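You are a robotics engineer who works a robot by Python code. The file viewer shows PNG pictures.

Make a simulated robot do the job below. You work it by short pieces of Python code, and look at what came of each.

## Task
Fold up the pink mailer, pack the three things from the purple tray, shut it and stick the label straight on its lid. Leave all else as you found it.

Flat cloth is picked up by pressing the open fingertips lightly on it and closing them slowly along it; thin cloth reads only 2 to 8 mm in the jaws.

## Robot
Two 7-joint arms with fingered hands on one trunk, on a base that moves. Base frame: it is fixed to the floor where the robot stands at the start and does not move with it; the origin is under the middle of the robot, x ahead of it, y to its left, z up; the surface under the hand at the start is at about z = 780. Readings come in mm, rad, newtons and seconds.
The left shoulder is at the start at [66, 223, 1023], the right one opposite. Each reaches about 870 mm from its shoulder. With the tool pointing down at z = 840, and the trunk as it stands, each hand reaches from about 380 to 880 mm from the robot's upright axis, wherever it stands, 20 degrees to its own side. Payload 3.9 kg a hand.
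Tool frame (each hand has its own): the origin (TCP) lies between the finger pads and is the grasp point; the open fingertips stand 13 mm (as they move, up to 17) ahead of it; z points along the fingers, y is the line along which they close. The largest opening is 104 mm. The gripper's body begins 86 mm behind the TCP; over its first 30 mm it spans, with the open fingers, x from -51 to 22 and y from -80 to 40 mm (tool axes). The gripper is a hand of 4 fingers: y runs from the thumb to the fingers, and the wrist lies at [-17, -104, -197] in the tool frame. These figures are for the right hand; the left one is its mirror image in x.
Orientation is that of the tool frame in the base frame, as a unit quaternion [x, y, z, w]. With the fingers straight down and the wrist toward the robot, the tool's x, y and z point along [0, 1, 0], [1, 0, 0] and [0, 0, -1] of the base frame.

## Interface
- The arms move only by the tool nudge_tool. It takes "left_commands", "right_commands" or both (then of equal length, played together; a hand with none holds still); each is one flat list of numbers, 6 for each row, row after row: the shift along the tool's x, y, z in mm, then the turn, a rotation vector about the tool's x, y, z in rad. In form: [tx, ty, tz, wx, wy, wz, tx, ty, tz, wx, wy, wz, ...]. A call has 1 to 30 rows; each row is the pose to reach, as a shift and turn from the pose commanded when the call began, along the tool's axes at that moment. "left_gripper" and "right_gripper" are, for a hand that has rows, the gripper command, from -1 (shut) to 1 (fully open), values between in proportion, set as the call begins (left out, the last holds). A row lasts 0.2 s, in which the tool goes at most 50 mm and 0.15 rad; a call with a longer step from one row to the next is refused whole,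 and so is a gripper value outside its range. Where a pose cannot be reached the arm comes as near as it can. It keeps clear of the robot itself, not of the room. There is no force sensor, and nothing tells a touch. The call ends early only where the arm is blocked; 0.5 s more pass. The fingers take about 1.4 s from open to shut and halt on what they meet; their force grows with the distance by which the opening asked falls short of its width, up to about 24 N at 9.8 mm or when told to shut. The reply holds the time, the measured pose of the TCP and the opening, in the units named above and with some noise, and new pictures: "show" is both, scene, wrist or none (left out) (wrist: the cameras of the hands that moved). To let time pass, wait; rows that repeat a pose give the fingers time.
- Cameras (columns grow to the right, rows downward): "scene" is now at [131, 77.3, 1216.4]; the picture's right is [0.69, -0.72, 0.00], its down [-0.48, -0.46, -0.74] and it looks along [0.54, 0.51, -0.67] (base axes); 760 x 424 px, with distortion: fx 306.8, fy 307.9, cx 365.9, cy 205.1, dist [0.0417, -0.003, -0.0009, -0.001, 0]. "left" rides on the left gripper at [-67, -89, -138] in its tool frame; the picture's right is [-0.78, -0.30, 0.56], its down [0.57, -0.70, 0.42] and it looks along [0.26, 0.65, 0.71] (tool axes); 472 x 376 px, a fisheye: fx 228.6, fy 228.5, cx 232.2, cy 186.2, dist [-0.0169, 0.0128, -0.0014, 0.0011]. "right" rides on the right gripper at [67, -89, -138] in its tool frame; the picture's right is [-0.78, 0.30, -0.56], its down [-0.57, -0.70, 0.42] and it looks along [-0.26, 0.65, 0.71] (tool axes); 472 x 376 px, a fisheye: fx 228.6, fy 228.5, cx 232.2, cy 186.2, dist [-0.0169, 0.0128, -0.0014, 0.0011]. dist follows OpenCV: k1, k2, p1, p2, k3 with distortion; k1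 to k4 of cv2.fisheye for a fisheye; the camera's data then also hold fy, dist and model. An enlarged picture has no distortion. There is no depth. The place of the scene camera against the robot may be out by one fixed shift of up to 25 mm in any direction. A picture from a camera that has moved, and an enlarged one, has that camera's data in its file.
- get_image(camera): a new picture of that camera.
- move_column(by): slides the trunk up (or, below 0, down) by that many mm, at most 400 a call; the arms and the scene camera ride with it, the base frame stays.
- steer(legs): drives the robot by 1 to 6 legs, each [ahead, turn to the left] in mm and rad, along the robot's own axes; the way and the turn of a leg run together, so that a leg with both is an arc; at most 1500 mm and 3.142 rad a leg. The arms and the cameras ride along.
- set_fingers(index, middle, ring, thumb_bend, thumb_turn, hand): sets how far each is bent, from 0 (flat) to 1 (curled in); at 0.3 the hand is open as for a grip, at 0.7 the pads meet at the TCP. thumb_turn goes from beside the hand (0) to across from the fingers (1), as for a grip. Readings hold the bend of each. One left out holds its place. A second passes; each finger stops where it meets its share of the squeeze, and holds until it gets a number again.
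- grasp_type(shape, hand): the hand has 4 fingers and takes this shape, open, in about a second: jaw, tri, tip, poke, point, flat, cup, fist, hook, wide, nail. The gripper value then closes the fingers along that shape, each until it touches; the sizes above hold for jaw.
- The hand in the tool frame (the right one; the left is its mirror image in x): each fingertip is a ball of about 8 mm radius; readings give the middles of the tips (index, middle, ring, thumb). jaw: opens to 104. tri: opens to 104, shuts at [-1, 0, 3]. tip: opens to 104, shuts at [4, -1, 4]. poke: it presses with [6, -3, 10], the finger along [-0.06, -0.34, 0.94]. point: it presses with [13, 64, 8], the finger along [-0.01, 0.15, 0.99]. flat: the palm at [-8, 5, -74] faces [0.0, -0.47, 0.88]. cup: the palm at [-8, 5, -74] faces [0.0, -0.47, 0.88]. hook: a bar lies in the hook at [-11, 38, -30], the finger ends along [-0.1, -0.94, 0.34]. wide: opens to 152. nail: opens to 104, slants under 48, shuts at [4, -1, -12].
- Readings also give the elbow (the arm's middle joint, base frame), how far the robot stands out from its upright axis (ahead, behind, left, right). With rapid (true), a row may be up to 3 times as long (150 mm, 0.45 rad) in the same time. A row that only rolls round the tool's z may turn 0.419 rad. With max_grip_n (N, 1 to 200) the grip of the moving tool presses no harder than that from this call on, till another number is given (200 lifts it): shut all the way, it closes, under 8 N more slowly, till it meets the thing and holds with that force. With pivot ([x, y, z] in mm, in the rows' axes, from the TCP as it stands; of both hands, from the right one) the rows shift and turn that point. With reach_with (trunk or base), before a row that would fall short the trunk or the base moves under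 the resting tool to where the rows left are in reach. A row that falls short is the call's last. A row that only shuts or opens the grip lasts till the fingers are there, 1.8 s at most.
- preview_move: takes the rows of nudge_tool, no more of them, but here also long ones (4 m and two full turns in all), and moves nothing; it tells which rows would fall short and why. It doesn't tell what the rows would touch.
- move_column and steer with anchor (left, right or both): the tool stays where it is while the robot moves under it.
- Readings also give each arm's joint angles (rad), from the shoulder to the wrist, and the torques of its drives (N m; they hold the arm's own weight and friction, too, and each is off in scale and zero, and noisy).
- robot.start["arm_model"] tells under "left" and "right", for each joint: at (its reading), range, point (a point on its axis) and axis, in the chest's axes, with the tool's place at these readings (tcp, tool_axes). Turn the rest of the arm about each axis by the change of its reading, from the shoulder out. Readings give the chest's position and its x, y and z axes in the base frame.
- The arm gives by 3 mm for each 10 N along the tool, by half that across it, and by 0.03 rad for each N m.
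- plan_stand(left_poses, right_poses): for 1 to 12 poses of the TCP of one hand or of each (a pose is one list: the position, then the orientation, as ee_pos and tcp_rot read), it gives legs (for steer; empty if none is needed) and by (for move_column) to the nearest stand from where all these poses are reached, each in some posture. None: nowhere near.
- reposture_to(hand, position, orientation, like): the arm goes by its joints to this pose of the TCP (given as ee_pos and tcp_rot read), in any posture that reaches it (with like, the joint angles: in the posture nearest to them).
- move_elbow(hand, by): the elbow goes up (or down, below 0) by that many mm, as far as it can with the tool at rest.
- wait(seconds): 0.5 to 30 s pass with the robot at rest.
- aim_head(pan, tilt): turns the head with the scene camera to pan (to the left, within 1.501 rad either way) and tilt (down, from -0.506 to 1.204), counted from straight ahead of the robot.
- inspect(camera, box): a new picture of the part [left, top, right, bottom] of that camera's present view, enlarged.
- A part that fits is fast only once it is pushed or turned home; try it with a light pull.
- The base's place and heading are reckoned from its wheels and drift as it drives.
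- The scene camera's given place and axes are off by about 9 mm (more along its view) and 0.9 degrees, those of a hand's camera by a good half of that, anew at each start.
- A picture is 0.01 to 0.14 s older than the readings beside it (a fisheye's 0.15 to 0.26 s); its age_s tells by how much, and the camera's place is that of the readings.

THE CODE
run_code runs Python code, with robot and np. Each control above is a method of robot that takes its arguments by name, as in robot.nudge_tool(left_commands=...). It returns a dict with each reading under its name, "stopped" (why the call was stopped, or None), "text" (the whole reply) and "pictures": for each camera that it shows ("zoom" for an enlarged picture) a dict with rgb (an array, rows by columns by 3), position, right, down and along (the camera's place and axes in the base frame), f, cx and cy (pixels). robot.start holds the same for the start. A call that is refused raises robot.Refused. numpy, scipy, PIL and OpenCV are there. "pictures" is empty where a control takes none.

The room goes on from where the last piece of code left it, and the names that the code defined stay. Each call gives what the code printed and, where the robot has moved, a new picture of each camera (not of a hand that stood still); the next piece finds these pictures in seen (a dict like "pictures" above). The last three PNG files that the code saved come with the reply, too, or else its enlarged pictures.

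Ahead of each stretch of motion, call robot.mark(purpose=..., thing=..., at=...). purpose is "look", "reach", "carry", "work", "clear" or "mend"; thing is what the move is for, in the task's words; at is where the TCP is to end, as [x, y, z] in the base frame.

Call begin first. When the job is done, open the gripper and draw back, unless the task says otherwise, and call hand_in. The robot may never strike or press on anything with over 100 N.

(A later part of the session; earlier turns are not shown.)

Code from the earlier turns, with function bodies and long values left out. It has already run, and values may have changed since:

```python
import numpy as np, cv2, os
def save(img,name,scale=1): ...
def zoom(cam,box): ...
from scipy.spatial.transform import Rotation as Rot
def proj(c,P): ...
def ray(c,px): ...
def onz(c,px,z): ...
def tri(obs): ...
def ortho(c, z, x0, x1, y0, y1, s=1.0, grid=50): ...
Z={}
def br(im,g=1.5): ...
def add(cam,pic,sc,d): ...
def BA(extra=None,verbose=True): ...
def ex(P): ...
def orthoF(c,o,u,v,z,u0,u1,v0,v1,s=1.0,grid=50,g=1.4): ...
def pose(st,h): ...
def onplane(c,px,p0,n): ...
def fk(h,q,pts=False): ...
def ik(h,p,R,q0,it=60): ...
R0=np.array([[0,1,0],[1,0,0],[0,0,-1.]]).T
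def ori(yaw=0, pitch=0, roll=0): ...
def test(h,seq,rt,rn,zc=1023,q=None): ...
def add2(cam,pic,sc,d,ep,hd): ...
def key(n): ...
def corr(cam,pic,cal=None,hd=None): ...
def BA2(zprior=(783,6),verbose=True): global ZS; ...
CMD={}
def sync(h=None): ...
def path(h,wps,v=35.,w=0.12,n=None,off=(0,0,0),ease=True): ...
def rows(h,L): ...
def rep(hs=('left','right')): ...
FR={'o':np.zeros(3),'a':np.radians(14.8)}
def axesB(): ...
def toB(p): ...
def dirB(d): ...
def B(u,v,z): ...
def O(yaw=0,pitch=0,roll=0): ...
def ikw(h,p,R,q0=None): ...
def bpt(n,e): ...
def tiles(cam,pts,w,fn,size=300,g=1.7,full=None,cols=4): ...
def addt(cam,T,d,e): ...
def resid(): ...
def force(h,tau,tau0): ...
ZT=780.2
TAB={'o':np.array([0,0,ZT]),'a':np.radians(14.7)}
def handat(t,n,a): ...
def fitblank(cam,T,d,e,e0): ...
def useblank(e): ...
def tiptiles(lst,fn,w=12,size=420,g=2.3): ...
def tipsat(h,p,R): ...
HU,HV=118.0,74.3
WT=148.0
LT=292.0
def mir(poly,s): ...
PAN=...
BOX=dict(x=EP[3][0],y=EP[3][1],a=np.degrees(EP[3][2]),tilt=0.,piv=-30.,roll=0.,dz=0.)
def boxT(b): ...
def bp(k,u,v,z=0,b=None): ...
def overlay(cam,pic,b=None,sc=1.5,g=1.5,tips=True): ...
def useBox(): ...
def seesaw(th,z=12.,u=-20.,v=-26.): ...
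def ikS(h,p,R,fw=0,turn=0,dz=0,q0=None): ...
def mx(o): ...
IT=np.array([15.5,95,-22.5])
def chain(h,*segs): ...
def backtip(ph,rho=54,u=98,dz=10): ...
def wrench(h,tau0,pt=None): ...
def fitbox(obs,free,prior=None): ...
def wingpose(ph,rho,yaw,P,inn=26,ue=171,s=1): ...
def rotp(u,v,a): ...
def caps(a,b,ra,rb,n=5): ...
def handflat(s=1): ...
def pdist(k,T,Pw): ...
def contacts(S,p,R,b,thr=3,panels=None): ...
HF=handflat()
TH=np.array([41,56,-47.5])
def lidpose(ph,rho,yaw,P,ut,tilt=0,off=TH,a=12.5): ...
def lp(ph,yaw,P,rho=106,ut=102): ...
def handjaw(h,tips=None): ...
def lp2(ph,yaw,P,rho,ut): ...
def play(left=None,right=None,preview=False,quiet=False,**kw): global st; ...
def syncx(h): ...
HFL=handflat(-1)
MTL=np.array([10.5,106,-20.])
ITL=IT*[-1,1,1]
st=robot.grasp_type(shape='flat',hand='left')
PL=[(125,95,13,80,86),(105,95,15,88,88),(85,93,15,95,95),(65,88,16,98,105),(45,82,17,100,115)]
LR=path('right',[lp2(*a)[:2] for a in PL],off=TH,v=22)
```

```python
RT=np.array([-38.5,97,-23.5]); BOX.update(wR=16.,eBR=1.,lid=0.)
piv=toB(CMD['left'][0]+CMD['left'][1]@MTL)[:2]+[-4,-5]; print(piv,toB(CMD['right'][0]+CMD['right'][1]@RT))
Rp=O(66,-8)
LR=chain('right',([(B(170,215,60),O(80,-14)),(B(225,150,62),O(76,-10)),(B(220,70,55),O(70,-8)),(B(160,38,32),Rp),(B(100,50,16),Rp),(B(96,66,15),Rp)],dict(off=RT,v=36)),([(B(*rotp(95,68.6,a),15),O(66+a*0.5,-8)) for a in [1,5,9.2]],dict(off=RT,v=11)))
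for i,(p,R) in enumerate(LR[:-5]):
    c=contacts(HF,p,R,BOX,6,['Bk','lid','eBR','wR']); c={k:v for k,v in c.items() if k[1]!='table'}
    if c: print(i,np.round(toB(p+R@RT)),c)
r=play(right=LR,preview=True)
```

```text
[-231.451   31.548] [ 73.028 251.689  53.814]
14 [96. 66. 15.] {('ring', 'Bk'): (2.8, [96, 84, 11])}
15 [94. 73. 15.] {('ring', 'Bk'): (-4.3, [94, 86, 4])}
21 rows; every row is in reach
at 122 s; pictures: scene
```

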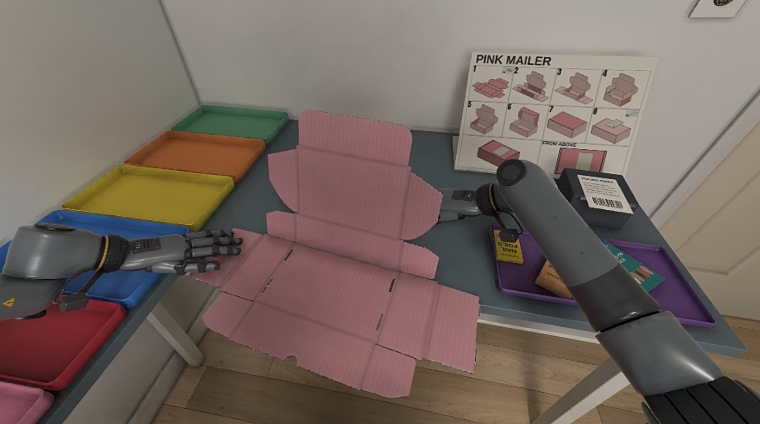

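```python
print(BOX)
rep()
print(len(LR))
r=robot.get_image(camera='scene')
save(overlay('scene',r['pictures']['scene'],BOX,2),'ov.png',1) if False else None
```

```text
{'x': np.float64(200.90507087900957), 'y': np.float64(426.1052887008968), 'a': np.float64(5.625366805983989), 'tilt': 0.0, 'piv': -7.0, 'roll': 0.0, 'dz': 0.0, 'F': 0.0, 'Bk': np.float64(74.01352622506347), 'lid': 0.0, 'tuck': 0.0, 'eFR': 0.0, 'eBR': 1.0, 'oR': 0.0, 'tR': 0.0, 'iR': 0.0, 'wR': 16.0, 'eFL': 0.0, 'eBL': 0.0, 'oL': 0.0, 'tL': 0.0, 'iL': 0.0, 'wL': 0.0}
left tcp [-278.6  -49.6  -33.5] meas-cmd [1.9 0.3 3.6] rot [ 0.026 -0.017 -0.003] gap 96.4 elbow [-314. -421.  347.] q [ 0.79  1.66 -1.6   1.61  0.09  0.58  1.08]
   tips [[-211.8, 10.5, 9.3], [-226.1, 35.6, 8.1], [-253.8, 45.3, 9.7], [-217.7, -39.2, 23.7]] bend [0.01, 0.0, 0.0, 0.7, 0.0] tau [6.56, 8.29, 2.37, -2.26, -0.53, -0.57, 0.08]
right tcp [154.6 203.7   2.7] meas-cmd [ 0.2 -0.8 -0.3] rot [-0.001 -0.008  0.002] gap 96.2 elbow [ 459. -118.  154.] q [ 0.74  0.46 -0.41  1.25  1.42 -1.17 -0.93]
   tips [[69.2, 195.3, 53.1], [59.6, 224.4, 51.3], [72.8, 251.5, 53.3], [110.2, 167.0, 62.9]] bend [0.0, 0.0, 0.0, 0.7, 0.01] tau [17.62, 3.68, 5.25, 6.26, 0.1, 0.62, 0.15]
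21
at 122 s; pictures: none, as the robot has not moved
```

```python
for p,R in LR[::2]+[LR[-1]]:
    print(np.round(toB(p+R@np.array(RT))), contacts(HF,p,R,BOX,2))
```

```text
[ 96. 247.  55.] {}
[145. 229.  59.] {}
[195. 197.  61.] {}
[225. 143.  62.] {}
[221.  78.  56.] {}
[183.  41.  40.] {}
[126.  43.  22.] {}
[96. 66. 15.] {('middle', 'floor'): (1.4, [76, 44, 10])}
[93. 83. 15.] {('middle', 'floor'): (1.4, [73, 61, 10]), ('ring', 'Bk'): (-8.8, [99, 92, -1]), ('ring', 'eBR'): (-0.7, [111, 99, 7])}
[ 89. 104.  15.] {('middle', 'Bk'): (-8.6, [74, 88, -2]), ('ring', 'eBR'): (-9.1, [131, 119, 1]), ('ring', 'Bk'): (-4.7, [117, 112, -7])}
[ 85. 120.  15.] {('index', 'Bk'): (-0.0, [69, 84, 8]), ('middle', 'eBR'): (-4.1, [113, 118, 5]), ('middle', 'Bk'): (-9.4, [98, 110, -3]), ('ring', 'eBR'): (-11.0, [155, 135, -2]), ('palm', 'eBR'): (-8.4, [165, 140, 6])}
[ 85. 120.  15.] {('index', 'Bk'): (-0.0, [69, 84, 8]), ('middle', 'eBR'): (-4.1, [113, 118, 5]), ('middle', 'Bk'): (-9.4, [98, 110, -3]), ('ring', 'eBR'): (-11.0, [155, 135, -2]), ('palm', 'eBR'): (-8.4, [165, 140, 6])}
at 122 s; pictures: none, as the robot has not moved
```

```python
robot.mark(purpose='mend',thing='pink mailer (square it on the table)',at=[float(x) for x in LR[-1][0]])
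r=play(right=LR)
```

```text
rows 21 took 4.7
right tcp [160.4  53.4 -21.8] meas-cmd [ 0.8  0.2 -0. ] rot [0.006 0.    0.001] gap 96.2 elbow [ 535. -216.   97.] q [ 0.31  0.61 -0.58  2.    0.87 -1.08 -0.23]
   tips [[69.2, 67.1, 15.6], [67.0, 97.6, 12.2], [85.8, 121.0, 15.9], [100.7, 30.6, 31.6]] bend [0.0, 0.0, 0.0, 0.7, 0.01] tau [9.99, 2.77, 5.13, 5.92, -0.84, 0.64, 0.25]
at 127 s; pictures: scene, right
```

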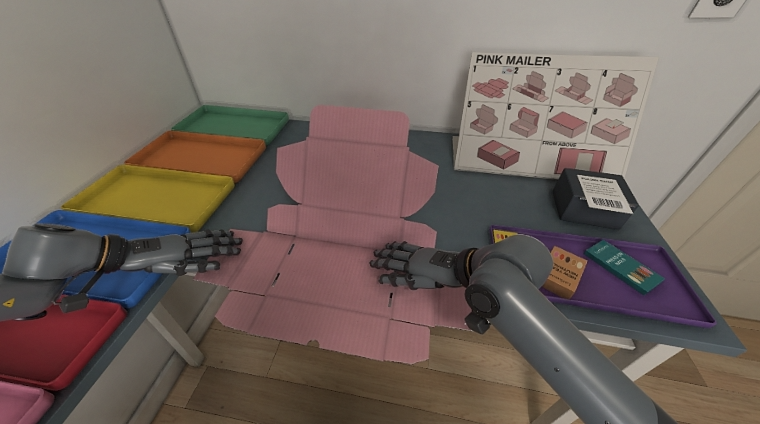

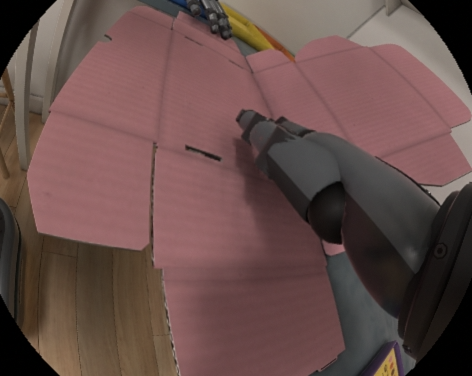

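```python
print({k:(v[0],v[1],v[2],v[3]) for k,v in PAN.items()})
Z['a1']=zoom('scene',[170,90,500,380])
b=dict(BOX); 
# predicted: rotate 9.2 deg about left middle tip
c=B(-227,36,0)[:2]; a=np.radians(9.2); Rm=np.array([[np.cos(a),-np.sin(a)],[np.sin(a),np.cos(a)]])
xy=c+Rm@(np.array([BOX['x'],BOX['y']])-c); b.update(x=xy[0],y=xy[1],a=BOX['a']+9.2)
print(Z['a1']['rgb'].shape)
save(overlay('scene',Z['a1'],b,1.5),'ov.png',1)
save(br(Z['a1']['rgb'],1.5),'raw.png',1.5)
```

```text
{'floor': (None, None, None, [(-118.0, -74.3), (118.0, -74.3), (118.0, 74.3), (-118.0, 74.3)]), 'F': ('floor', (0, -74.3), (-1, 0), [(-115.6, -74.3), (-115.6, -146.4), (-10.5, -146.4), (-7, -138.5), (0, -136), (7, -138.5), (10.5, -146.4), (115.6, -146.4), (115.6, -74.3)]), 'Bk': ('floor', (0, 74.3), (1, 0), [(-115.6, 74.3), (-115.6, 148.0), (115.6, 148.0), (115.6, 74.3)]), 'lid': ('Bk', (0, 148.0), (1, 0), [(-107.8, 148.0), (-107.8, 292.0), (107.8, 292.0), (107.8, 148.0)]), 'tuck': ('lid', (0, 292.0), (1, 0), [(-102.5, 292.0), (-102.5, 343), (-97, 355), (-86, 359), (86, 359), (97, 355), (102.5, 343), (102.5, 292.0)]), 'eFR': ('F', (115.6, 0), (0, -1), [(115.6, -78), (180, -78), (184.6, -82), (184.6, -128.4), (159.9, -141.4), (115.6, -145)]), 'eBR': ('Bk', (115.6, 0), (0, -1), [(115.6, 79), (180, 79), (184.6, 83), (184.6, 130), (160.4, 143), (115.6, 146.5)]), 'oR': ('floor', (118.0, 0), (0, -1), [(118.0, -75.3), (191.8, -75.3), (191.8, 75.8), (118.0, 75.8)]), 'tR': ('oR', (191.8, 0), (0, -1), [(191.8, -71), (199, -71), (199, 71.5), (191.8, 71.5)]), 'iR': ('tR', (199, 0), (0, -1), [(199, -71), (268.9, -67.8), (268.9, -53), (272, -52), (272, -26), (268.9, -25), (268.9, 25), (272, 26), (272, 52), (268.9, 53), (268.9, 68.6), (199, 71.5)]), 'wR': ('lid', (107.8, 0), (0, -1), [(107.8, 150), (120, 152),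 (135, 161), (150, 178), (171, 212), (171, 263.5), (107.8, 286)]), 'eFL': ('F', (-115.6, 0), (0, 1), [(-115.6, -78), (-180, -78), (-184.6, -82), (-184.6, -128.4), (-159.9, -141.4), (-115.6, -145)]), 'eBL': ('Bk', (-115.6, 0), (0, 1), [(-115.6, 79), (-180, 79), (-184.6, 83), (-184.6, 130), (-160.4, 143), (-115.6, 146.5)]), 'oL': ('floor', (-118.0, 0), (0, 1), [(-118.0, -75.3), (-191.8, -75.3), (-191.8, 75.8), (-118.0, 75.8)]), 'tL': ('oL', (-191.8, 0), (0, 1), [(-191.8, -71), (-199, -71), (-199, 71.5), (-191.8, 71.5)]), 'iL': ('tL', (-199, 0), (0, 1), [(-199, -71), (-268.9, -67.8), (-268.9, -53), (-272, -52), (-272, -26), (-268.9, -25), (-268.9, 25), (-272, 26), (-272, 52), (-268.9, 53), (-268.9, 68.6), (-199, 71.5)]), 'wL': ('lid', (-107.8, 0), (0, 1), [(-107.8, 150), (-120, 152), (-135, 161), (-150, 178), (-171, 212), (-171, 263.5), (-107.8, 286)])}
(422, 760, 3)
at 127 s; pictures: ov.png, raw.png
```

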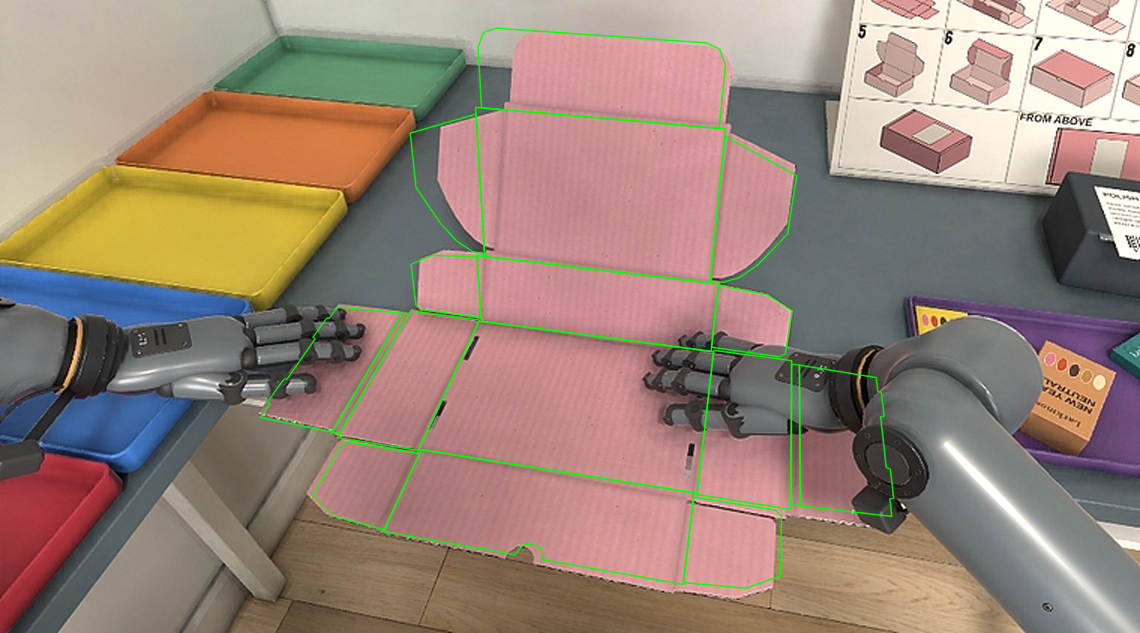

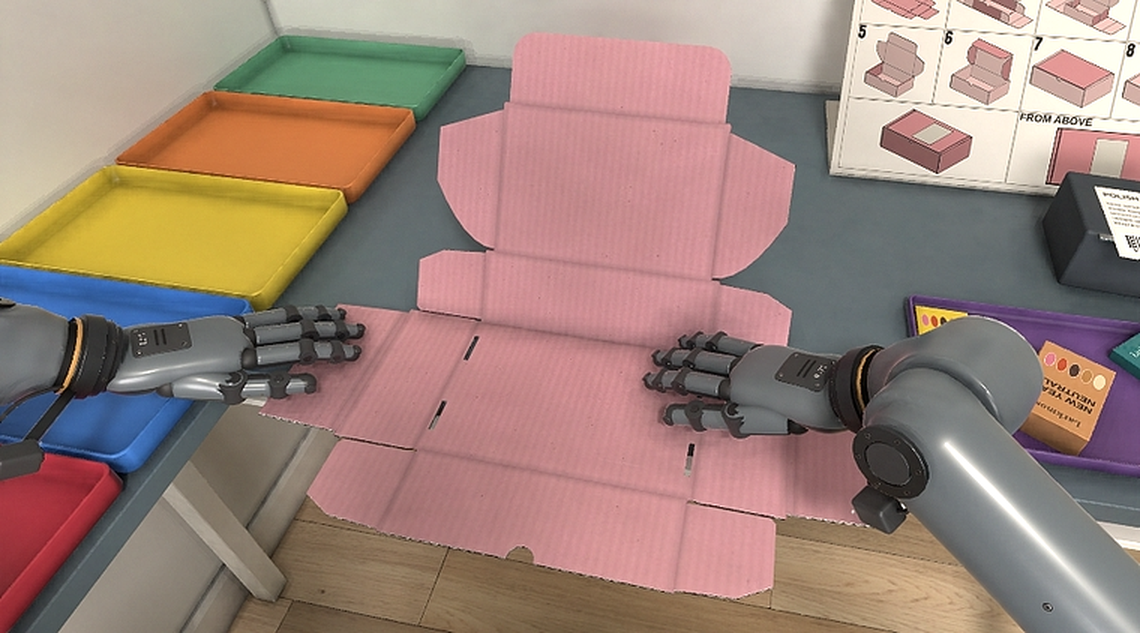

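```python
BOX.update(b)
fitbox([('scene',Z['a1'],1.5,{('F',0,-136):(520,545),('eFR',184.6,-128.4):(773,585),('eFL',-184.6,-128.4):(306,493),('iL',-268.9,-67.8):(258,413),('eBL',-184.6,130):(420,259),('eBL',-160.4,143):(443,250),('lid',-107.8,292):(505,101),('lid',107.8,292):(731,124),('wL',-171,263.5):(440,127),('wR',171,263.5):(795,165),('floor',-111.6,39.2):(472,348),('floor',-111.6,-39.2):(437,415),('floor',111.6,-39.2):(689,460)})],['x','y','a','Bk','wR','wL'])
save(overlay('scene',Z['a1'],BOX,1.5),'ov.png',1)
useBox(); print(TAB)
def tn(p):
    a=TAB['a']; d=np.array(p[:2])-TAB['o'][:2]; return np.array([d@[np.sin(a),-np.cos(a)],d@[np.cos(a),np.sin(a)]])
print(tn([BOX['x'],BOX['y']]),np.degrees(TAB['a']))
rep()
```

```text
{'x': 233.5, 'y': 428.1, 'a': 13.2, 'Bk': 56.7, 'wR': 16.5, 'wL': 0.6} origin in frame [ 1.2 32.6] rms 0.94
{'o': array([  0. ,   0. , 780.2]), 'a': np.float64(0.2565634000431664)}
[-354.816  334.464] 14.7
left tcp [-288.8  -44.3  -33.4] meas-cmd [1.3 0.2 3.7] rot [ 0.031 -0.016 -0.   ] gap 96.4 elbow [-372. -412.  346.] q [ 0.78  1.66 -1.6   1.61  0.09  0.57  1.07]
   tips [[-214.7, 6.4, 9.5], [-225.6, 33.9, 7.9], [-251.8, 46.3, 10.2], [-226.9, -42.3, 23.5]] bend [0.01, 0.0, 0.0, 0.7, 0.0] tau [5.87, 7.85, 2.05, -1.75, -0.83, -0.48, 0.08]
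right tcp [160.5  -0.5 -21.8] meas-cmd [ 0.8  0.1 -0. ] rot [ 0.006 -0.     0.001] gap 96.2 elbow [ 497. -318.   97.] q [ 0.31  0.61 -0.58  2.    0.87 -1.08 -0.23]
   tips [[71.9, 25.2, 15.6], [73.8, 55.7, 12.2], [95.6, 76.4, 15.9], [98.3, -15.2, 31.6]] bend [0.0, 0.0, 0.0, 0.7, 0.01] tau [9.99, 2.77, 5.13, 5.92, -0.84, 0.64, 0.25]
at 127 s; pictures: ov.png
```

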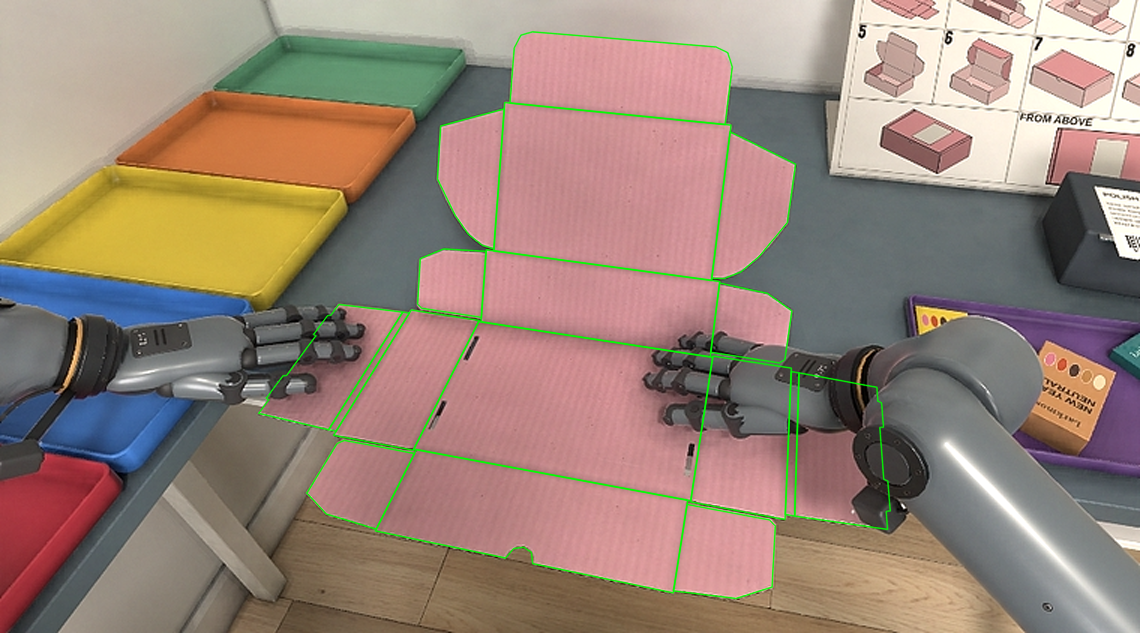

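```python
import linecache
ks=[k for k in linecache.cache if not k.startswith('/')]
print(len(ks),ks[-60:])
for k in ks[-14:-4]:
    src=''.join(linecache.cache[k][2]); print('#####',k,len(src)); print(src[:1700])
```

```text
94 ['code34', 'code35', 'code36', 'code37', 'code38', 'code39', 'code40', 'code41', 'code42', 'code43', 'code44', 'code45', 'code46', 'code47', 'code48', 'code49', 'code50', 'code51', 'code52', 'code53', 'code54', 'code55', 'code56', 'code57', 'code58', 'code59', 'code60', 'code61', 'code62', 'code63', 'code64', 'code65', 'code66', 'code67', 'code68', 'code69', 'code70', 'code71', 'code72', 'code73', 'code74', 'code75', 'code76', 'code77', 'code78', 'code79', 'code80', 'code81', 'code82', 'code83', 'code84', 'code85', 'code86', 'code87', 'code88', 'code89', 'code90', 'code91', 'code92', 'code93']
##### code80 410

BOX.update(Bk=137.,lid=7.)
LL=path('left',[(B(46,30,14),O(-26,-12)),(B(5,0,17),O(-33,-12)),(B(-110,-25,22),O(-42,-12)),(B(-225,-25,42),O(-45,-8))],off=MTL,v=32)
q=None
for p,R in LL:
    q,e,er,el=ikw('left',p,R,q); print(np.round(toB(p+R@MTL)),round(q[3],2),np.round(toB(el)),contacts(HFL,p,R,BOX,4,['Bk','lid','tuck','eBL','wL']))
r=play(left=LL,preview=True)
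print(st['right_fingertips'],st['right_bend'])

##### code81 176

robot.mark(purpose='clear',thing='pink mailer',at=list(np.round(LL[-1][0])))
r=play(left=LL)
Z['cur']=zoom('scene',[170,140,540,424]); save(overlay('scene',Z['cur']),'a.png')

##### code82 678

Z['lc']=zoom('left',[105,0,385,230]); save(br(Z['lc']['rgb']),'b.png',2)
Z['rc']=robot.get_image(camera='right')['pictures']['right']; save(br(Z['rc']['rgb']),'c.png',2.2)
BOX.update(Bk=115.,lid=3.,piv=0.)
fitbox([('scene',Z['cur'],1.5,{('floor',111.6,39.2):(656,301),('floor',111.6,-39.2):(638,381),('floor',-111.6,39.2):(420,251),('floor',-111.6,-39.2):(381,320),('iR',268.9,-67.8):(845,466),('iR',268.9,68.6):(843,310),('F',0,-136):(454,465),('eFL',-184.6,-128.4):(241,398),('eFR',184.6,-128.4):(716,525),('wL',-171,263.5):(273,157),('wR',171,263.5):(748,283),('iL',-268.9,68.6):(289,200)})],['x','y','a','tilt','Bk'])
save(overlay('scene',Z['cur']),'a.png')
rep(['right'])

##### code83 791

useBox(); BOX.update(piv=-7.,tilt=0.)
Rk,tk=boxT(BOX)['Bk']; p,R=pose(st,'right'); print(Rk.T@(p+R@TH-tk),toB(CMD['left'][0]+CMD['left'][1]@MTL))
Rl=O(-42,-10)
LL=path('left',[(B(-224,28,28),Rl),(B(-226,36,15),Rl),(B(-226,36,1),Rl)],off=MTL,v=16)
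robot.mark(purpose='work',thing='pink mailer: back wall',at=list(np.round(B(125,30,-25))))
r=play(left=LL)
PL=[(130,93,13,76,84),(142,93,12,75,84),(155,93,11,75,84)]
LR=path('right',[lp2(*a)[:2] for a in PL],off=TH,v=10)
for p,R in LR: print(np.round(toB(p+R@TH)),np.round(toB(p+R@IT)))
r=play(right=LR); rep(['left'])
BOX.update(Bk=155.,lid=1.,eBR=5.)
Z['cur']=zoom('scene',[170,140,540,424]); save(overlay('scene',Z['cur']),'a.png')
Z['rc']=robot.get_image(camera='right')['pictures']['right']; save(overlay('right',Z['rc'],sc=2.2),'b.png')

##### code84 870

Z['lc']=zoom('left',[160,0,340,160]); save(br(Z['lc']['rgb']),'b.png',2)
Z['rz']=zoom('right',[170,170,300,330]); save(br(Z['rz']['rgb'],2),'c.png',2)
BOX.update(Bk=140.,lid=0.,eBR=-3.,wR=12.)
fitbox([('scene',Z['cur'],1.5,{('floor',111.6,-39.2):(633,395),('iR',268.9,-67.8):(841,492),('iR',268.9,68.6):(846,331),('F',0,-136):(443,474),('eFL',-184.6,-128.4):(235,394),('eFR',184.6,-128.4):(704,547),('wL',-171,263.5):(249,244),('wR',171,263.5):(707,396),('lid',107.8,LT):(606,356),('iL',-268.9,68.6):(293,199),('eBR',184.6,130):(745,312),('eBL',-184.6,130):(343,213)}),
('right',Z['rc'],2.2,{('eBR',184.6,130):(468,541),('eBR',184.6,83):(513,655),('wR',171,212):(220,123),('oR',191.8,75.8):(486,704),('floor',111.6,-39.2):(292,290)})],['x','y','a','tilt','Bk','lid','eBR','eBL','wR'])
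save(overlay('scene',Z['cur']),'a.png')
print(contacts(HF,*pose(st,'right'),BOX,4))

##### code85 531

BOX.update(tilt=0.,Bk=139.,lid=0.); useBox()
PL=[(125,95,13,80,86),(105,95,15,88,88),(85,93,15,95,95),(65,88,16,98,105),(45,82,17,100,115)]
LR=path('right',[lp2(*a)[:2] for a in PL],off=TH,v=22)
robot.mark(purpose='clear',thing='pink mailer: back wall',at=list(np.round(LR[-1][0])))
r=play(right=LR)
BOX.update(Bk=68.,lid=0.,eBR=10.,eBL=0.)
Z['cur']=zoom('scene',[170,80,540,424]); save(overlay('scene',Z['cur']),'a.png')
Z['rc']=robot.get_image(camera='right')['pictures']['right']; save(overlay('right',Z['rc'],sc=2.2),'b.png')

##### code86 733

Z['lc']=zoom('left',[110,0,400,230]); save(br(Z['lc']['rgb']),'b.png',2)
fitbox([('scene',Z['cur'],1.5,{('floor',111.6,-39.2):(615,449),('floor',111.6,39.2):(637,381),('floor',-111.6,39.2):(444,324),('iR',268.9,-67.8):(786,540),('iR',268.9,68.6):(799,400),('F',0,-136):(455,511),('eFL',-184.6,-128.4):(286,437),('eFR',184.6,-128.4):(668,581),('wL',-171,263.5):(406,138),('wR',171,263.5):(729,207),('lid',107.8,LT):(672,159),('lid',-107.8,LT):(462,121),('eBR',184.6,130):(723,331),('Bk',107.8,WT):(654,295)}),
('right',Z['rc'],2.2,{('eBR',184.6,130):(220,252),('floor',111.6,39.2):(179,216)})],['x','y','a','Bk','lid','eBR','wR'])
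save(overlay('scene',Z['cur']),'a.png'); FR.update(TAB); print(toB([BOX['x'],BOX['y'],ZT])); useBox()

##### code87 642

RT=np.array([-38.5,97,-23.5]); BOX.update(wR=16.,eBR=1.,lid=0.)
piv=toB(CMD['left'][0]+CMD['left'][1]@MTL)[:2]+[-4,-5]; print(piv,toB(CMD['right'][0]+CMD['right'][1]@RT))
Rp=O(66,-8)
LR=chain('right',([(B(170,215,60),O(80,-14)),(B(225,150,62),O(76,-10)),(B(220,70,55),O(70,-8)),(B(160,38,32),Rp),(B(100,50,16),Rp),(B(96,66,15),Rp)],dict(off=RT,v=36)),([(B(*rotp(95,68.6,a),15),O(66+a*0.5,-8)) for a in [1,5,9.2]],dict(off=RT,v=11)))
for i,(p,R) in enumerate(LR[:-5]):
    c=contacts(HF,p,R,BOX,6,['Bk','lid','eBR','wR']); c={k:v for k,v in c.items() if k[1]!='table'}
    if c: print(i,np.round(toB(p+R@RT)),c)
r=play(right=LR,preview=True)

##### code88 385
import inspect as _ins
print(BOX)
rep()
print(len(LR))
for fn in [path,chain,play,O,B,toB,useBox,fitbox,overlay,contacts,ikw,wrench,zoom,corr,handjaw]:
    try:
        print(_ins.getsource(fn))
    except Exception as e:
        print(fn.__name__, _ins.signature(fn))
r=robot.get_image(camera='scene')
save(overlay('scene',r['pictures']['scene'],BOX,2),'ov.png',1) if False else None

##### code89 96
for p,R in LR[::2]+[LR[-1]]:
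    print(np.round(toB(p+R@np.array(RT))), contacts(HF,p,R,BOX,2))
at 127 s; pictures: none, as the robot has not moved
```

```python
for a in [(65,84,15,102,92),(95,90,15,102,80),(137,90,13,90,75),(155,93,11,75,84)]:
    p,R,b=lp2(*a); e=Rot.from_matrix(R@R0.T).as_euler('ZYX',degrees=True); e[0]-=np.degrees(FR['a'])
    print(a,np.round(toB(p)),np.round(e),[np.round(toB(p-R@TH+R@t)).tolist() for t in [IT,RT]])
print(np.round(toB(np.array(st['chest position']))))
Z['rz'] is not None and save(br(Z['rz']['rgb'],2),'c.png',1.5)
```

```text
(65, 84, 15, 102, 92) [ 92. 129.  90.] [ 84. -15.   0.] [[51.0, 159.0, 76.0], [55.0, 213.0, 77.0]]
(95, 90, 15, 102, 80) [ 80.  78. 106.] [ 90. -15.   0.] [[36.0, 103.0, 92.0], [34.0, 157.0, 93.0]]
(137, 90, 13, 90, 75) [75. 17. 73.] [ 90. -13.  -0.] [[31.0, 43.0, 58.0], [30.0, 97.0, 59.0]]
(155, 93, 11, 75, 84) [84. 14. 50.] [ 93. -11.   0.] [[40.0, 37.0, 33.0], [35.0, 91.0, 34.0]]
[ 140. -527.  322.]
at 127 s; pictures: c.png
```

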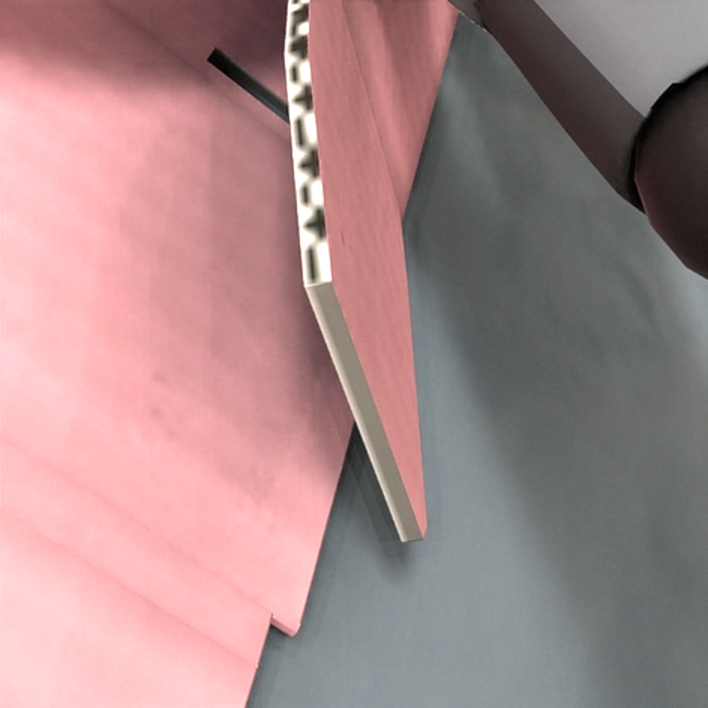

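```python
Rl=O(-25,-18); pl=B(62,8,10)-Rl@MTL
print(np.round([toB(pl+Rl@t) for t in [ITL,MTL,RT*[-1,1,1],TH*[-1,1,1]]],1))
q,e,er,el=ikw('left',pl,Rl); print(np.round(q,2),e,np.round(toB(el)))
for ph,ld in [(140,0),(150,0),(155,0),(160,-5),(163,-10),(165,-12),(168,-18)]:
    b=dict(BOX); b.update(Bk=ph,lid=ld); print(ph,ld,contacts(HFL,pl,Rl,b,3,['Bk','lid','tuck','wL','eBL','wR','eBR']))
def lp3(ph,yaw,P,rho,ut,roll=0):
    b=dict(BOX); b.update(Bk=ph,lid=0); R=O(yaw,-P,roll)
    p=bp('lid',ut,HV+rho,-12.5,b)-R@TH
    return p+R@TH,R,b
q=None
for a in [(50,80,15,84,100),(57,84,15,84,92),(75,86,15,80,88),(95,90,15,74,88),(115,90,14,70,88),(135,90,13,68,88),(150,90,12,68,88),(160,90,12,68,88),(168,90,12,68,88)]:
    p,R,b=lp3(*a); q,e,er,el=ikw('right',p-R@TH,R,q)
    print(a,np.round(toB(p)),np.round(toB(p-R@TH+R@IT)),round(e,1),np.round(q,2),contacts(HF,p-R@TH,R,b,3))
```

```text
[[ 80.8 -13.2   9. ]
 [ 62.    8.   10. ]
 [ 32.5  11.1  10.5]
 [ 85.  -64.6  20.7]]
[ 0.1   0.98 -0.96  2.24 -0.2  -0.72  1.03] 2.9123585721775947e-13 [-316. -442.  145.]
140 0 {('index', 'table'): (np.float64(1.0),), ('middle', 'table'): (np.float64(1.5),), ('ring', 'table'): (np.float64(2.0),)}
150 0 {('index', 'table'): (np.float64(1.0),), ('middle', 'table'): (np.float64(1.5),), ('ring', 'table'): (np.float64(2.0),), ('wrist', 'tuck'): (-0.8, [-51, 384, 51])}
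155 0 {('index', 'table'): (np.float64(1.0),), ('middle', 'table'): (np.float64(1.5),), ('ring', 'table'): (np.float64(2.0),), ('flange', 'tuck'): (-0.7, [-24, 316, 39]), ('wrist', 'tuck'): (-20.6, [-51, 388, 24])}
160 -5 {('index', 'table'): (np.float64(1.0),), ('middle', 'lid'): (2.9, [44, 181, 12]), ('middle', 'table'): (np.float64(1.5),), ('ring', 'lid'): (2.1, [17, 176, 12]), ('ring', 'table'): (np.float64(2.0),), ('flange', 'lid'): (0.7, [-24, 316, 33]), ('flange', 'tuck'): (-7.1, [-24, 316, 33]), ('wrist', 'tuck'): (-24.1, [-51, 388, 18])}
163 -10 {('index', 'table'): (np.float64(1.0),), ('middle', 'lid'): (0.3, [44, 181, 10]), ('middle', 'Bk'): (2.3, [58, 148, 11]), ('middle', 'table'): (np.float64(1.5),), ('ring', 'lid'): (-0.8, [17, 177, 9]), ('ring', 'Bk'): (0.6, [28, 149, 9]), ('ring', 'table'): (np.float64(2.0),), ('palm', 'lid'): (2.4, [-3, 231, 16]), ('flange', 'lid'): (2.0, [-24, 315, 35]), ('flange', 'tuck'): (-5.1, [-24, 315, 35]), ('wrist', 'tuck'): (-21.7, [-51, 388, 22])}
165 -12 {('index', 'table'): (np.float64(1.0),), ('middle', 'lid'): (-2.2, [44, 182, 7]), ('middle', 'Bk'): (-0.3, [58, 149, 8]), ('middle', 'table'): (np.float64(1.5),), ('ring', 'lid'): (-3.3, [17, 177, 6]), ('ring', 'Bk'): (-2.0, [28, 149, 7]), ('ring', 'table'): (np.float64(2.0),), ('palm', 'lid'): (-0.2, [-3, 231, 14]), ('flange', 'lid'): (0.2, [-24, 316, 32]), ('flange', 'tuck'): (-7.6, [-24, 316, 32]), ('wrist', 'tuck'): (-22.8, [-51, 388, 20])}
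168 -18 {('index', 'table'): (np.float64(1.0),), ('middle', 'lid'): (-4.2, [44, 183, 5]), ('middle', 'Bk'): (-4.1, [58, 149, 5]), ('middle', 'table'): (np.float64(1.5),), ('ring', 'lid'): (-5.7, [28, 149, 3]), ('ring', 'Bk'): (-5.6, [28, 150, 3]), ('ring', 'table'): (np.float64(2.0),), ('palm', 'lid'): (0.5, [-3, 232, 14]), ('flange', 'tuck'): (-2.6, [-24, 315, 37]), ('wrist', 'tuck'): (-17.4, [-51, 388, 29])}
(50, 80, 15, 84, 100) [100. 138.  59.] [ 61. 171.  45.] 0.0 [ 0.93  0.4  -0.51  0.97  1.52 -1.15 -1.06] {('thumb', 'wR'): (-10.2, [120, 163, -4]), ('thumb', 'lid'): (-6.0, [110, 160, -6]), ('thumb', 'Bk'): (2.6, [110, 160, -6])}
(57, 84, 15, 84, 92) [ 92. 131.  67.] [ 51. 161.  52.] 0.0 [ 0.98  0.38 -0.52  0.91  1.55 -1.2  -1.12] {('thumb', 'wR'): (-10.6, [112, 165, -3]), ('thumb', 'lid'): (-9.0, [108, 163, -5])}
(75, 86, 15, 80, 88) [ 88. 107.  77.] [ 46. 136.  63.] 0.0 [ 0.92  0.44 -0.55  1.09  1.57 -1.21 -1.04] {('thumb', 'wR'): (-8.5, [108, 164, -5]), ('thumb', 'lid'): (-8.3, [109, 164, -5]), ('thumb', 'Bk'): (1.8, [93, 157, -11])}
(95, 90, 15, 74, 88) [88. 80. 78.] [ 44. 106.  64.] 0.0 [ 0.88  0.48 -0.58  1.19  1.61 -1.23 -1.04] {('thumb', 'lid'): (-3.3, [110, 160, -10]), ('thumb', 'wR'): (-3.3, [107, 160, -11]), ('thumb', 'Bk'): (-0.3, [93, 151, -12])}
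(115, 90, 14, 70, 88) [88. 56. 72.] [44. 82. 57.] 0.0 [ 0.82  0.54 -0.62  1.34  1.6  -1.19 -0.97] {('thumb', 'lid'): (0.2, [93, 147, -13]), ('thumb', 'wR'): (0.9, [105, 156, -15]), ('thumb', 'Bk'): (0.0, [88, 144, -13])}
(135, 90, 13, 68, 88) [88. 35. 60.] [44. 61. 44.] 0.0 [ 0.76  0.58 -0.65  1.45  1.58 -1.16 -0.92] {('thumb', 'Bk'): (-0.0, [88, 142, -12]), ('thumb', 'lid'): (1.6, [88, 142, -12])}
(150, 90, 12, 68, 88) [88. 22. 48.] [45. 47. 31.] 0.0 [ 0.73  0.61 -0.68  1.51  1.56 -1.13 -0.89] {('index', 'Bk'): (0.0, [45, 112, -12]), ('thumb', 'Bk'): (0.0, [88, 142, -13]), ('thumb', 'lid'): (1.6, [88, 142, -13])}
(160, 90, 12, 68, 88) [88. 15. 38.] [45. 40. 22.] 0.0 [ 0.71  0.61 -0.69  1.53  1.55 -1.11 -0.89] {('index', 'Bk'): (-5.2, [45, 113, -6]), ('thumb', 'Bk'): (0.0, [88, 142, -13]), ('thumb', 'lid'): (1.6, [88, 142, -13])}
(168, 90, 12, 68, 88) [88. 10. 29.] [45. 36. 13.] 0.0 [ 0.69  0.61 -0.69  1.53  1.54 -1.1  -0.9 ] {('index', 'Bk'): (-8.5, [45, 114, -2]), ('index', 'floor'): (2.0, [45, 36, 11]), ('middle', 'Bk'): (-4.4, [33, 88, -7]), ('middle', 'floor'): (1.4, [33, 62, 10]), ('thumb', 'Bk'): (-0.0, [88, 142, -12]), ('thumb', 'lid'): (1.6, [88, 142, -12])}
at 127 s; pictures: none, as the robot has not moved
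```

```python
def firstc(S,p,R,b,panels,ndir):
    """shift p along ndir until the hand just touches the given panels"""
    T=boxT(b)
    def dmin(s):
        best=(1e9,)
        for n,c,r in S:
            Pw=p+s*ndir+R@c
            for k in panels:
                d,q=pdist(k,T,Pw)
                if d-r<best[0]: best=(d-r,n,k,np.round(q))
        return best
    s=25.
    for i in range(30):
        d=dmin(s)
        if d[0]<0.15: break
        s-=d[0]
    return p+s*ndir,d
def lp4(ph,yaw,P,roll,rho,ut):
    b=dict(BOX); b.update(Bk=ph,lid=0); R=O(yaw,-P,roll)
    p=bp('lid',ut,HV+rho,-12.5,b)-R@TH; n=-boxT(b)['Bk'][0][:,2]
    p,d=firstc(HF,p,R,b,['Bk','lid','eBR','wR'],n)
    return p+R@TH,R,b,d
q=None
PL=[(52,92,16,-4,66,68),(75,93,16,-4,66,68),(95,93,16,-5,67,72),(115,92,16,-6,68,76),(135,91,16,-8,68,78),(150,90,16,-10,68,78),(160,90,16,-11,68,78),(168,90,16,-12,68,78)]
for a in PL:
    p,R,b,d=lp4(*a); q,e,er,el=ikw('right',p-R@TH,R,q)
    print(a,np.round(toB(p)),np.round(toB(p-R@TH+R@IT)),round(e,1),np.round(q,2),d[1:],list(contacts(HF,p-R@TH,R,b,4).items()))
Rl=O(-33,-18,-2); pl=B(80,6,10)-Rl@MTL
print(np.round([toB(pl+Rl@t) for t in [ITL,MTL,RT*[-1,1,1],TH*[-1,1,1]]],1))
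q,e,er,el=ikw('left',pl,Rl); print(np.round(q,2),e,np.round(toB(el)))
for ph,ld in [(150,0),(160,-5),(163,-10),(165,-14)]:
    b=dict(BOX); b.update(Bk=ph,lid=ld); print(ph,ld,{k:v[0] for k,v in contacts(HFL,pl,Rl,b,3,['Bk','lid','tuck','wL','eBL','wR','eBR']).items() if k[1]!='table'})
```

```text
(52, 92, 16, -4, 66, 68) [ 68. 135.  39.] [ 23. 161.  27.] 4.7 [ 1.21  0.17 -0.44  0.36  1.58 -1.22 -1.52] ('thumb', 'wR', array([107., 158., -16.])) [(('thumb', 'lid'), (0.2, [111, 158, -15])), (('thumb', 'wR'), (0.1, [107, 158, -16])), (('thumb', 'Bk'), (2.0, [97, 150, -16]))]
(75, 93, 16, -4, 66, 68) [ 68. 110.  62.] [ 23. 135.  50.] 0.0 [ 1.01  0.31 -0.52  0.85  1.57 -1.23 -1.27] ('thumb', 'lid', array([ 90., 150., -14.])) [(('thumb', 'lid'), (-0.0, [90, 150, -14])), (('thumb', 'wR'), (2.1, [100, 157, -14])), (('thumb', 'Bk'), (0.1, [90, 150, -14]))]
(95, 93, 16, -5, 67, 72) [72. 85. 71.] [ 27. 110.  60.] 0.0 [ 0.89  0.42 -0.57  1.15  1.57 -1.19 -1.13] ('thumb', 'lid', array([ 94., 152., -14.])) [(('thumb', 'lid'), (0.0, [94, 152, -14])), (('thumb', 'wR'), (3.6, [103, 158, -18])), (('thumb', 'Bk'), (0.8, [94, 152, -14]))]
(115, 92, 16, -6, 68, 76) [76. 57. 70.] [31. 84. 59.] 0.0 [ 0.79  0.51 -0.6   1.38  1.54 -1.13 -1.02] ('thumb', 'lid', array([ 98., 153., -14.])) [(('thumb', 'lid'), (-0.0, [98, 153, -14])), (('thumb', 'wR'), (3.0, [100, 156, -15])), (('thumb', 'Bk'), (0.3, [87, 148, -14]))]
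(135, 91, 16, -8, 68, 78) [78. 35. 60.] [34. 63. 50.] 0.0 [ 0.69  0.57 -0.62  1.54  1.49 -1.05 -0.96] ('thumb', 'Bk', array([ 78., 142., -12.])) [(('thumb', 'Bk'), (-0.0, [78, 142, -12])), (('thumb', 'lid'), (1.0, [83, 145, -13]))]
(150, 90, 16, -10, 68, 78) [78. 22. 48.] [35. 51. 39.] 0.0 [ 0.63  0.6  -0.64  1.63  1.43 -0.99 -0.92] ('thumb', 'Bk', array([ 78., 142., -13.])) [(('thumb', 'Bk'), (0.0, [78, 142, -13])), (('thumb', 'lid'), (1.5, [83, 145, -14]))]
(160, 90, 16, -11, 68, 78) [78. 15. 38.] [35. 44. 30.] 0.0 [ 0.6   0.61 -0.65  1.66  1.4  -0.96 -0.92] ('thumb', 'Bk', array([ 78., 142., -13.])) [(('index', 'Bk'), (3.9, [35, 112, -15])), (('thumb', 'Bk'), (0.0, [78, 142, -13])), (('thumb', 'lid'), (1.6, [78, 142, -13]))]
(168, 90, 16, -12, 68, 78) [78. 10. 29.] [35. 41. 22.] 0.0 [ 0.58  0.61 -0.66  1.67  1.38 -0.93 -0.93] ('thumb', 'Bk', array([ 78., 142., -12.])) [(('index', 'Bk'), (0.2, [35, 111, -12])), (('thumb', 'Bk'), (-0.0, [78, 142, -12])), (('thumb', 'lid'), (1.6, [78, 142, -12]))]
[[ 95.4 -17.8   9.8]
 [ 80.    6.   10. ]
 [ 51.3  13.5   9.6]
 [ 91.5 -69.   22.4]]
[ 0.22  1.09 -1.03  2.22 -0.06 -0.55  1.  ] 2.5579538487363607e-13 [-333. -418.  175.]
150 0 {('wrist', 'tuck'): -15.3}
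160 -5 {('middle', 'lid'): 2.3, ('ring', 'lid'): 0.6, ('palm', 'lid'): 0.1, ('flange', 'lid'): -10.5, ('flange', 'tuck'): -12.7, ('wrist', 'tuck'): -43.2}
163 -10 {('middle', 'lid'): -0.4, ('middle', 'Bk'): 2.8, ('ring', 'lid'): -2.4, ('ring', 'Bk'): -0.2, ('palm', 'lid'): -1.2, ('flange', 'lid'): -9.2, ('flange', 'tuck'): -11.1, ('wrist', 'tuck'): -40.3}
165 -14 {('middle', 'lid'): -1.8, ('middle', 'Bk'): 0.2, ('ring', 'lid'): -4.1, ('ring', 'Bk'): -2.8, ('palm', 'lid'): -1.1, ('flange', 'lid'): -6.6, ('flange', 'tuck'): -8.3, ('wrist', 'tuck'): -36.0}
at 127 s; pictures: none, as the robot has not moved
```

```python
def chk(h,L,S,b=None,thr=4,pt=None,panels=None,every=1,table=False):
    q=None; b=b or BOX; pt=np.zeros(3) if pt is None else pt
    for i,(p,R) in enumerate(L):
        q,e,er,el=ikw(h,p,R,q)
        if i%every and i!=len(L)-1: continue
        c=contacts(S,p,R,b,thr,panels); c={k[0]+'-'+k[1]:float(v[0]) for k,v in c.items() if table or k[1]!='table'}
        print(i,np.round(toB(p+R@pt)).astype(int),'e%.0f'%e,'q4 %.2f'%q[3],'el',np.round(toB(el)).astype(int),c)
p,R,b,d=lp4(51,86,17,-4,52,70); print(np.round(toB(p)),d)
LR=path('right',[(B(135,-28,42),O(73,-9)),(B(215,-28,62),O(74,-11)),(B(262,40,72),O(76,-13)),(B(255,125,60),O(80,-15,-2)),(B(175,150,42),O(83,-17,-4)),(p,R)],off=TH,v=40)
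for Bk in [57,70]:
    b=dict(BOX); b.update(Bk=Bk); print(Bk); chk('right',LR,HF,b,5,TH)
Rl=O(-28,-18,-1)
LL=path('left',[(B(-222,30,24),O(-42,-11)),(B(-150,10,48),O(-38,-13)),(B(-10,2,42),O(-31,-16)),(B(64,6,24),Rl),(B(72,7,14),Rl),(B(72,7,1),Rl)],off=MTL,n=len(LR))
chk('left',LL,HFL,None,5,MTL)
r=play(left=LL,right=LR,preview=True)
```

```text
[ 70. 131.  24.] (np.float64(0.0009637816073215788), 'thumb', 'eBR', array([121., 143., -16.]))
57
0 [112 -22  36] e0 q4 2.01 el [ 528 -305  128] {'ring-Bk': 4.9}
1 [132 -27  41] e0 q4 2.00 el [ 548 -298  153] {}
2 [163 -32  49] e0 q4 2.02 el [ 567 -310  167] {}
3 [200 -31  58] e0 q4 2.02 el [ 582 -326  176] {}
4 [227 -20  65] e0 q4 1.96 el [ 582 -329  174] {}
5 [252  14  71] e0 q4 1.79 el [ 569 -309  170] {}
6 [264  53  72] e0 q4 1.58 el [ 547 -278  171] {}
7 [265  99  67] e0 q4 1.29 el [ 512 -236  178] {}
8 [254 125  60] e0 q4 1.07 el [ 479 -208  186] {}
9 [225 136  52] e0 q4 0.97 el [ 452 -194  187] {}
10 [186 147  44] e0 q4 0.83 el [ 417 -179  193] {}
11 [154 152  38] e0 q4 0.70 el [ 387 -168  204] {}
12 [124 149  32] e0 q4 0.65 el [ 369 -165  206] {}
13 [ 96 141  28] e0 q4 0.68 el [ 360 -167  200] {}
14 [ 70 131  24] e0 q4 0.73 el [ 354 -171  194] {}
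70
0 [112 -22  36] e0 q4 2.01 el [ 528 -305  128] {'ring-Bk': 2.3}
1 [132 -27  41] e0 q4 2.00 el [ 548 -298  153] {}
2 [163 -32  49] e0 q4 2.02 el [ 567 -310  167] {}
3 [200 -31  58] e0 q4 2.02 el [ 582 -326  176] {}
4 [227 -20  65] e0 q4 1.96 el [ 582 -329  174] {}
5 [252  14  71] e0 q4 1.79 el [ 569 -309  170] {}
6 [264  53  72] e0 q4 1.58 el [ 547 -278  171] {}
7 [265  99  67] e0 q4 1.29 el [ 512 -236  178] {}
8 [254 125  60] e0 q4 1.07 el [ 479 -208  186] {}
9 [225 136  52] e0 q4 0.97 el [ 452 -194  187] {}
10 [186 147  44] e0 q4 0.83 el [ 417 -179  193] {}
11 [154 152  38] e0 q4 0.70 el [ 387 -168  204] {}
12 [124 149  32] e0 q4 0.65 el [ 369 -165  206] {}
13 [ 96 141  28] e0 q4 0.68 el [ 360 -167  200] {}
14 [ 70 131  24] e0 q4 0.73 el [ 354 -171  194] {}
0 [-223   31   20] e0 q4 1.65 el [-375 -430  346] {}
1 [-215   27   31] e0 q4 1.72 el [-376 -441  351] {}
2 [-196   22   40] e0 q4 1.82 el [-375 -450  358] {}
3 [-171   15   46] e0 q4 1.94 el [-375 -457  365] {}
4 [-145    9   48] e0 q4 2.04 el [-375 -462  362] {}
5 [-120    5   48] e0 q4 2.10 el [-376 -466  352] {}
6 [-94   3  47] e0 q4 2.15 el [-377 -463  341] {}
7 [-67   2  46] e0 q4 2.20 el [-377 -453  332] {}
8 [-41   2  44] e0 q4 2.25 el [-377 -440  321] {}
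9 [-15   2  42] e0 q4 2.29 el [-375 -428  303] {}
10 [10  2 40] e0 q4 2.31 el [-370 -417  279] {}
11 [34  3 35] e0 q4 2.31 el [-363 -409  249] {}
12 [54  5 29] e0 q4 2.29 el [-351 -405  218] {}
13 [70  7 19] e0 q4 2.25 el [-338 -406  189] {}
14 [72  7  1] e0 q4 2.20 el [-329 -415  171] {'index-floor': -8.6, 'middle-floor': -8.5, 'ring-floor': -8.6, 'thumb-floor': 0.1, 'thumb-F': 2.5}
15 rows; every row is in reach
at 127 s; pictures: scene
```

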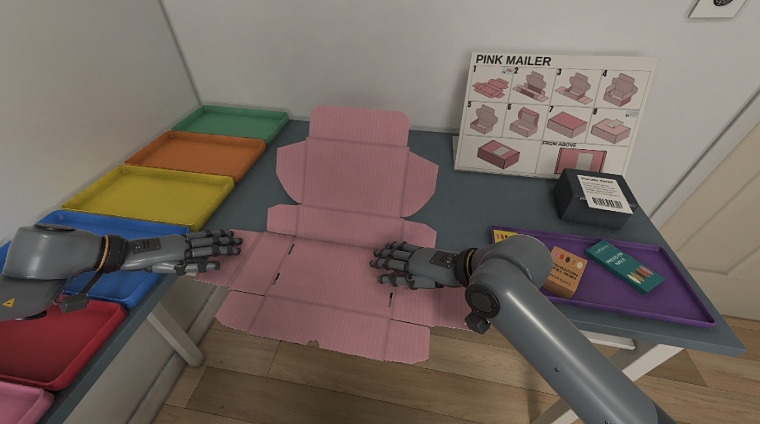

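```python
p,R,b,d=lp4(51,86,17,-4,66,70); print(np.round(toB(p)),d)
LR=path('right',[(B(135,-28,42),O(73,-9)),(B(215,-28,62),O(74,-11)),(B(262,40,72),O(76,-13)),(B(255,125,60),O(80,-15,-2)),(B(175,155,46),O(83,-17,-4)),(p,R)],off=TH,n=18)
LL=chain('left',([(B(-223,31,24),O(-42,-11)),(B(-150,10,48),O(-38,-13)),(B(-10,2,42),O(-31,-16)),(B(64,6,28),Rl),(B(72,7,17),Rl)],dict(off=MTL,n=16)),([(B(72,7,1.5),Rl)],dict(off=MTL,n=2)))
chk('right',LR[10:],HF,None,5,TH,every=2)
robot.mark(purpose='reach',thing='pink mailer: back wall',at=[float(x) for x in np.round(LR[-1][0])])
r=play(left=LL,right=LR)
TL1=st['left_joint torques']; TR1=st['right_joint torques']
Z['cur']=zoom('scene',[170,90,500,380]); save(overlay('scene',Z['cur']),'a.png')
```

```text
[ 70. 138.  36.] (np.float64(0.013554891226391419), 'thumb', 'wR', array([109., 154., -16.]))
0 [250 129  58] e0 q4 1.04 el [ 473 -204  187] {}
2 [192 150  48] e0 q4 0.81 el [ 417 -176  198] {}
4 [139 157  42] e0 q4 0.59 el [ 368 -160  217] {}
6 [ 91 146  38] e0 q4 0.64 el [ 352 -162  210] {}
7 [ 70 138  36] e0 q4 0.69 el [ 350 -166  204] {}
rows 18 took 4.6
left tcp [ 36.6 -81.9 -48.1] meas-cmd [-0.5 -0.2  2. ] rot [ 0.021 -0.007  0.007] gap 0.0 elbow [-277. -484.  100.] q [-0.1   0.77 -0.76  2.24 -0.04 -0.69  0.62]
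   tips [[89.9, -15.8, 7.9], [70.5, 8.3, 8.6], [41.7, 12.0, 8.5], [90.4, -67.8, 15.1]] bend [0.0, 0.0, 0.0, 0.7, 0.0] tau [3.89, 2.05, 2.36, 7.18, -0.54, -0.01, -0.03]
right tcp [113.  177.3 -24.6] meas-cmd [-0.5 -2.1 -1.8] rot [-0.003 -0.003 -0.009] gap 96.2 elbow [ 350. -164.  202.] q [ 1.01  0.25 -0.44  0.73  1.49 -1.15 -1.28]
   tips [[27.5, 165.3, 25.0], [17.8, 194.5, 25.1], [30.9, 221.4, 28.9], [68.6, 136.5, 33.0]] bend [0.0, 0.0, 0.0, 0.7, 0.01] tau [20.34, 3.35, 3.25, 6.4, 0.2, 0.31, 0.21]
at 132 s; pictures: scene, right, left, a.png
```

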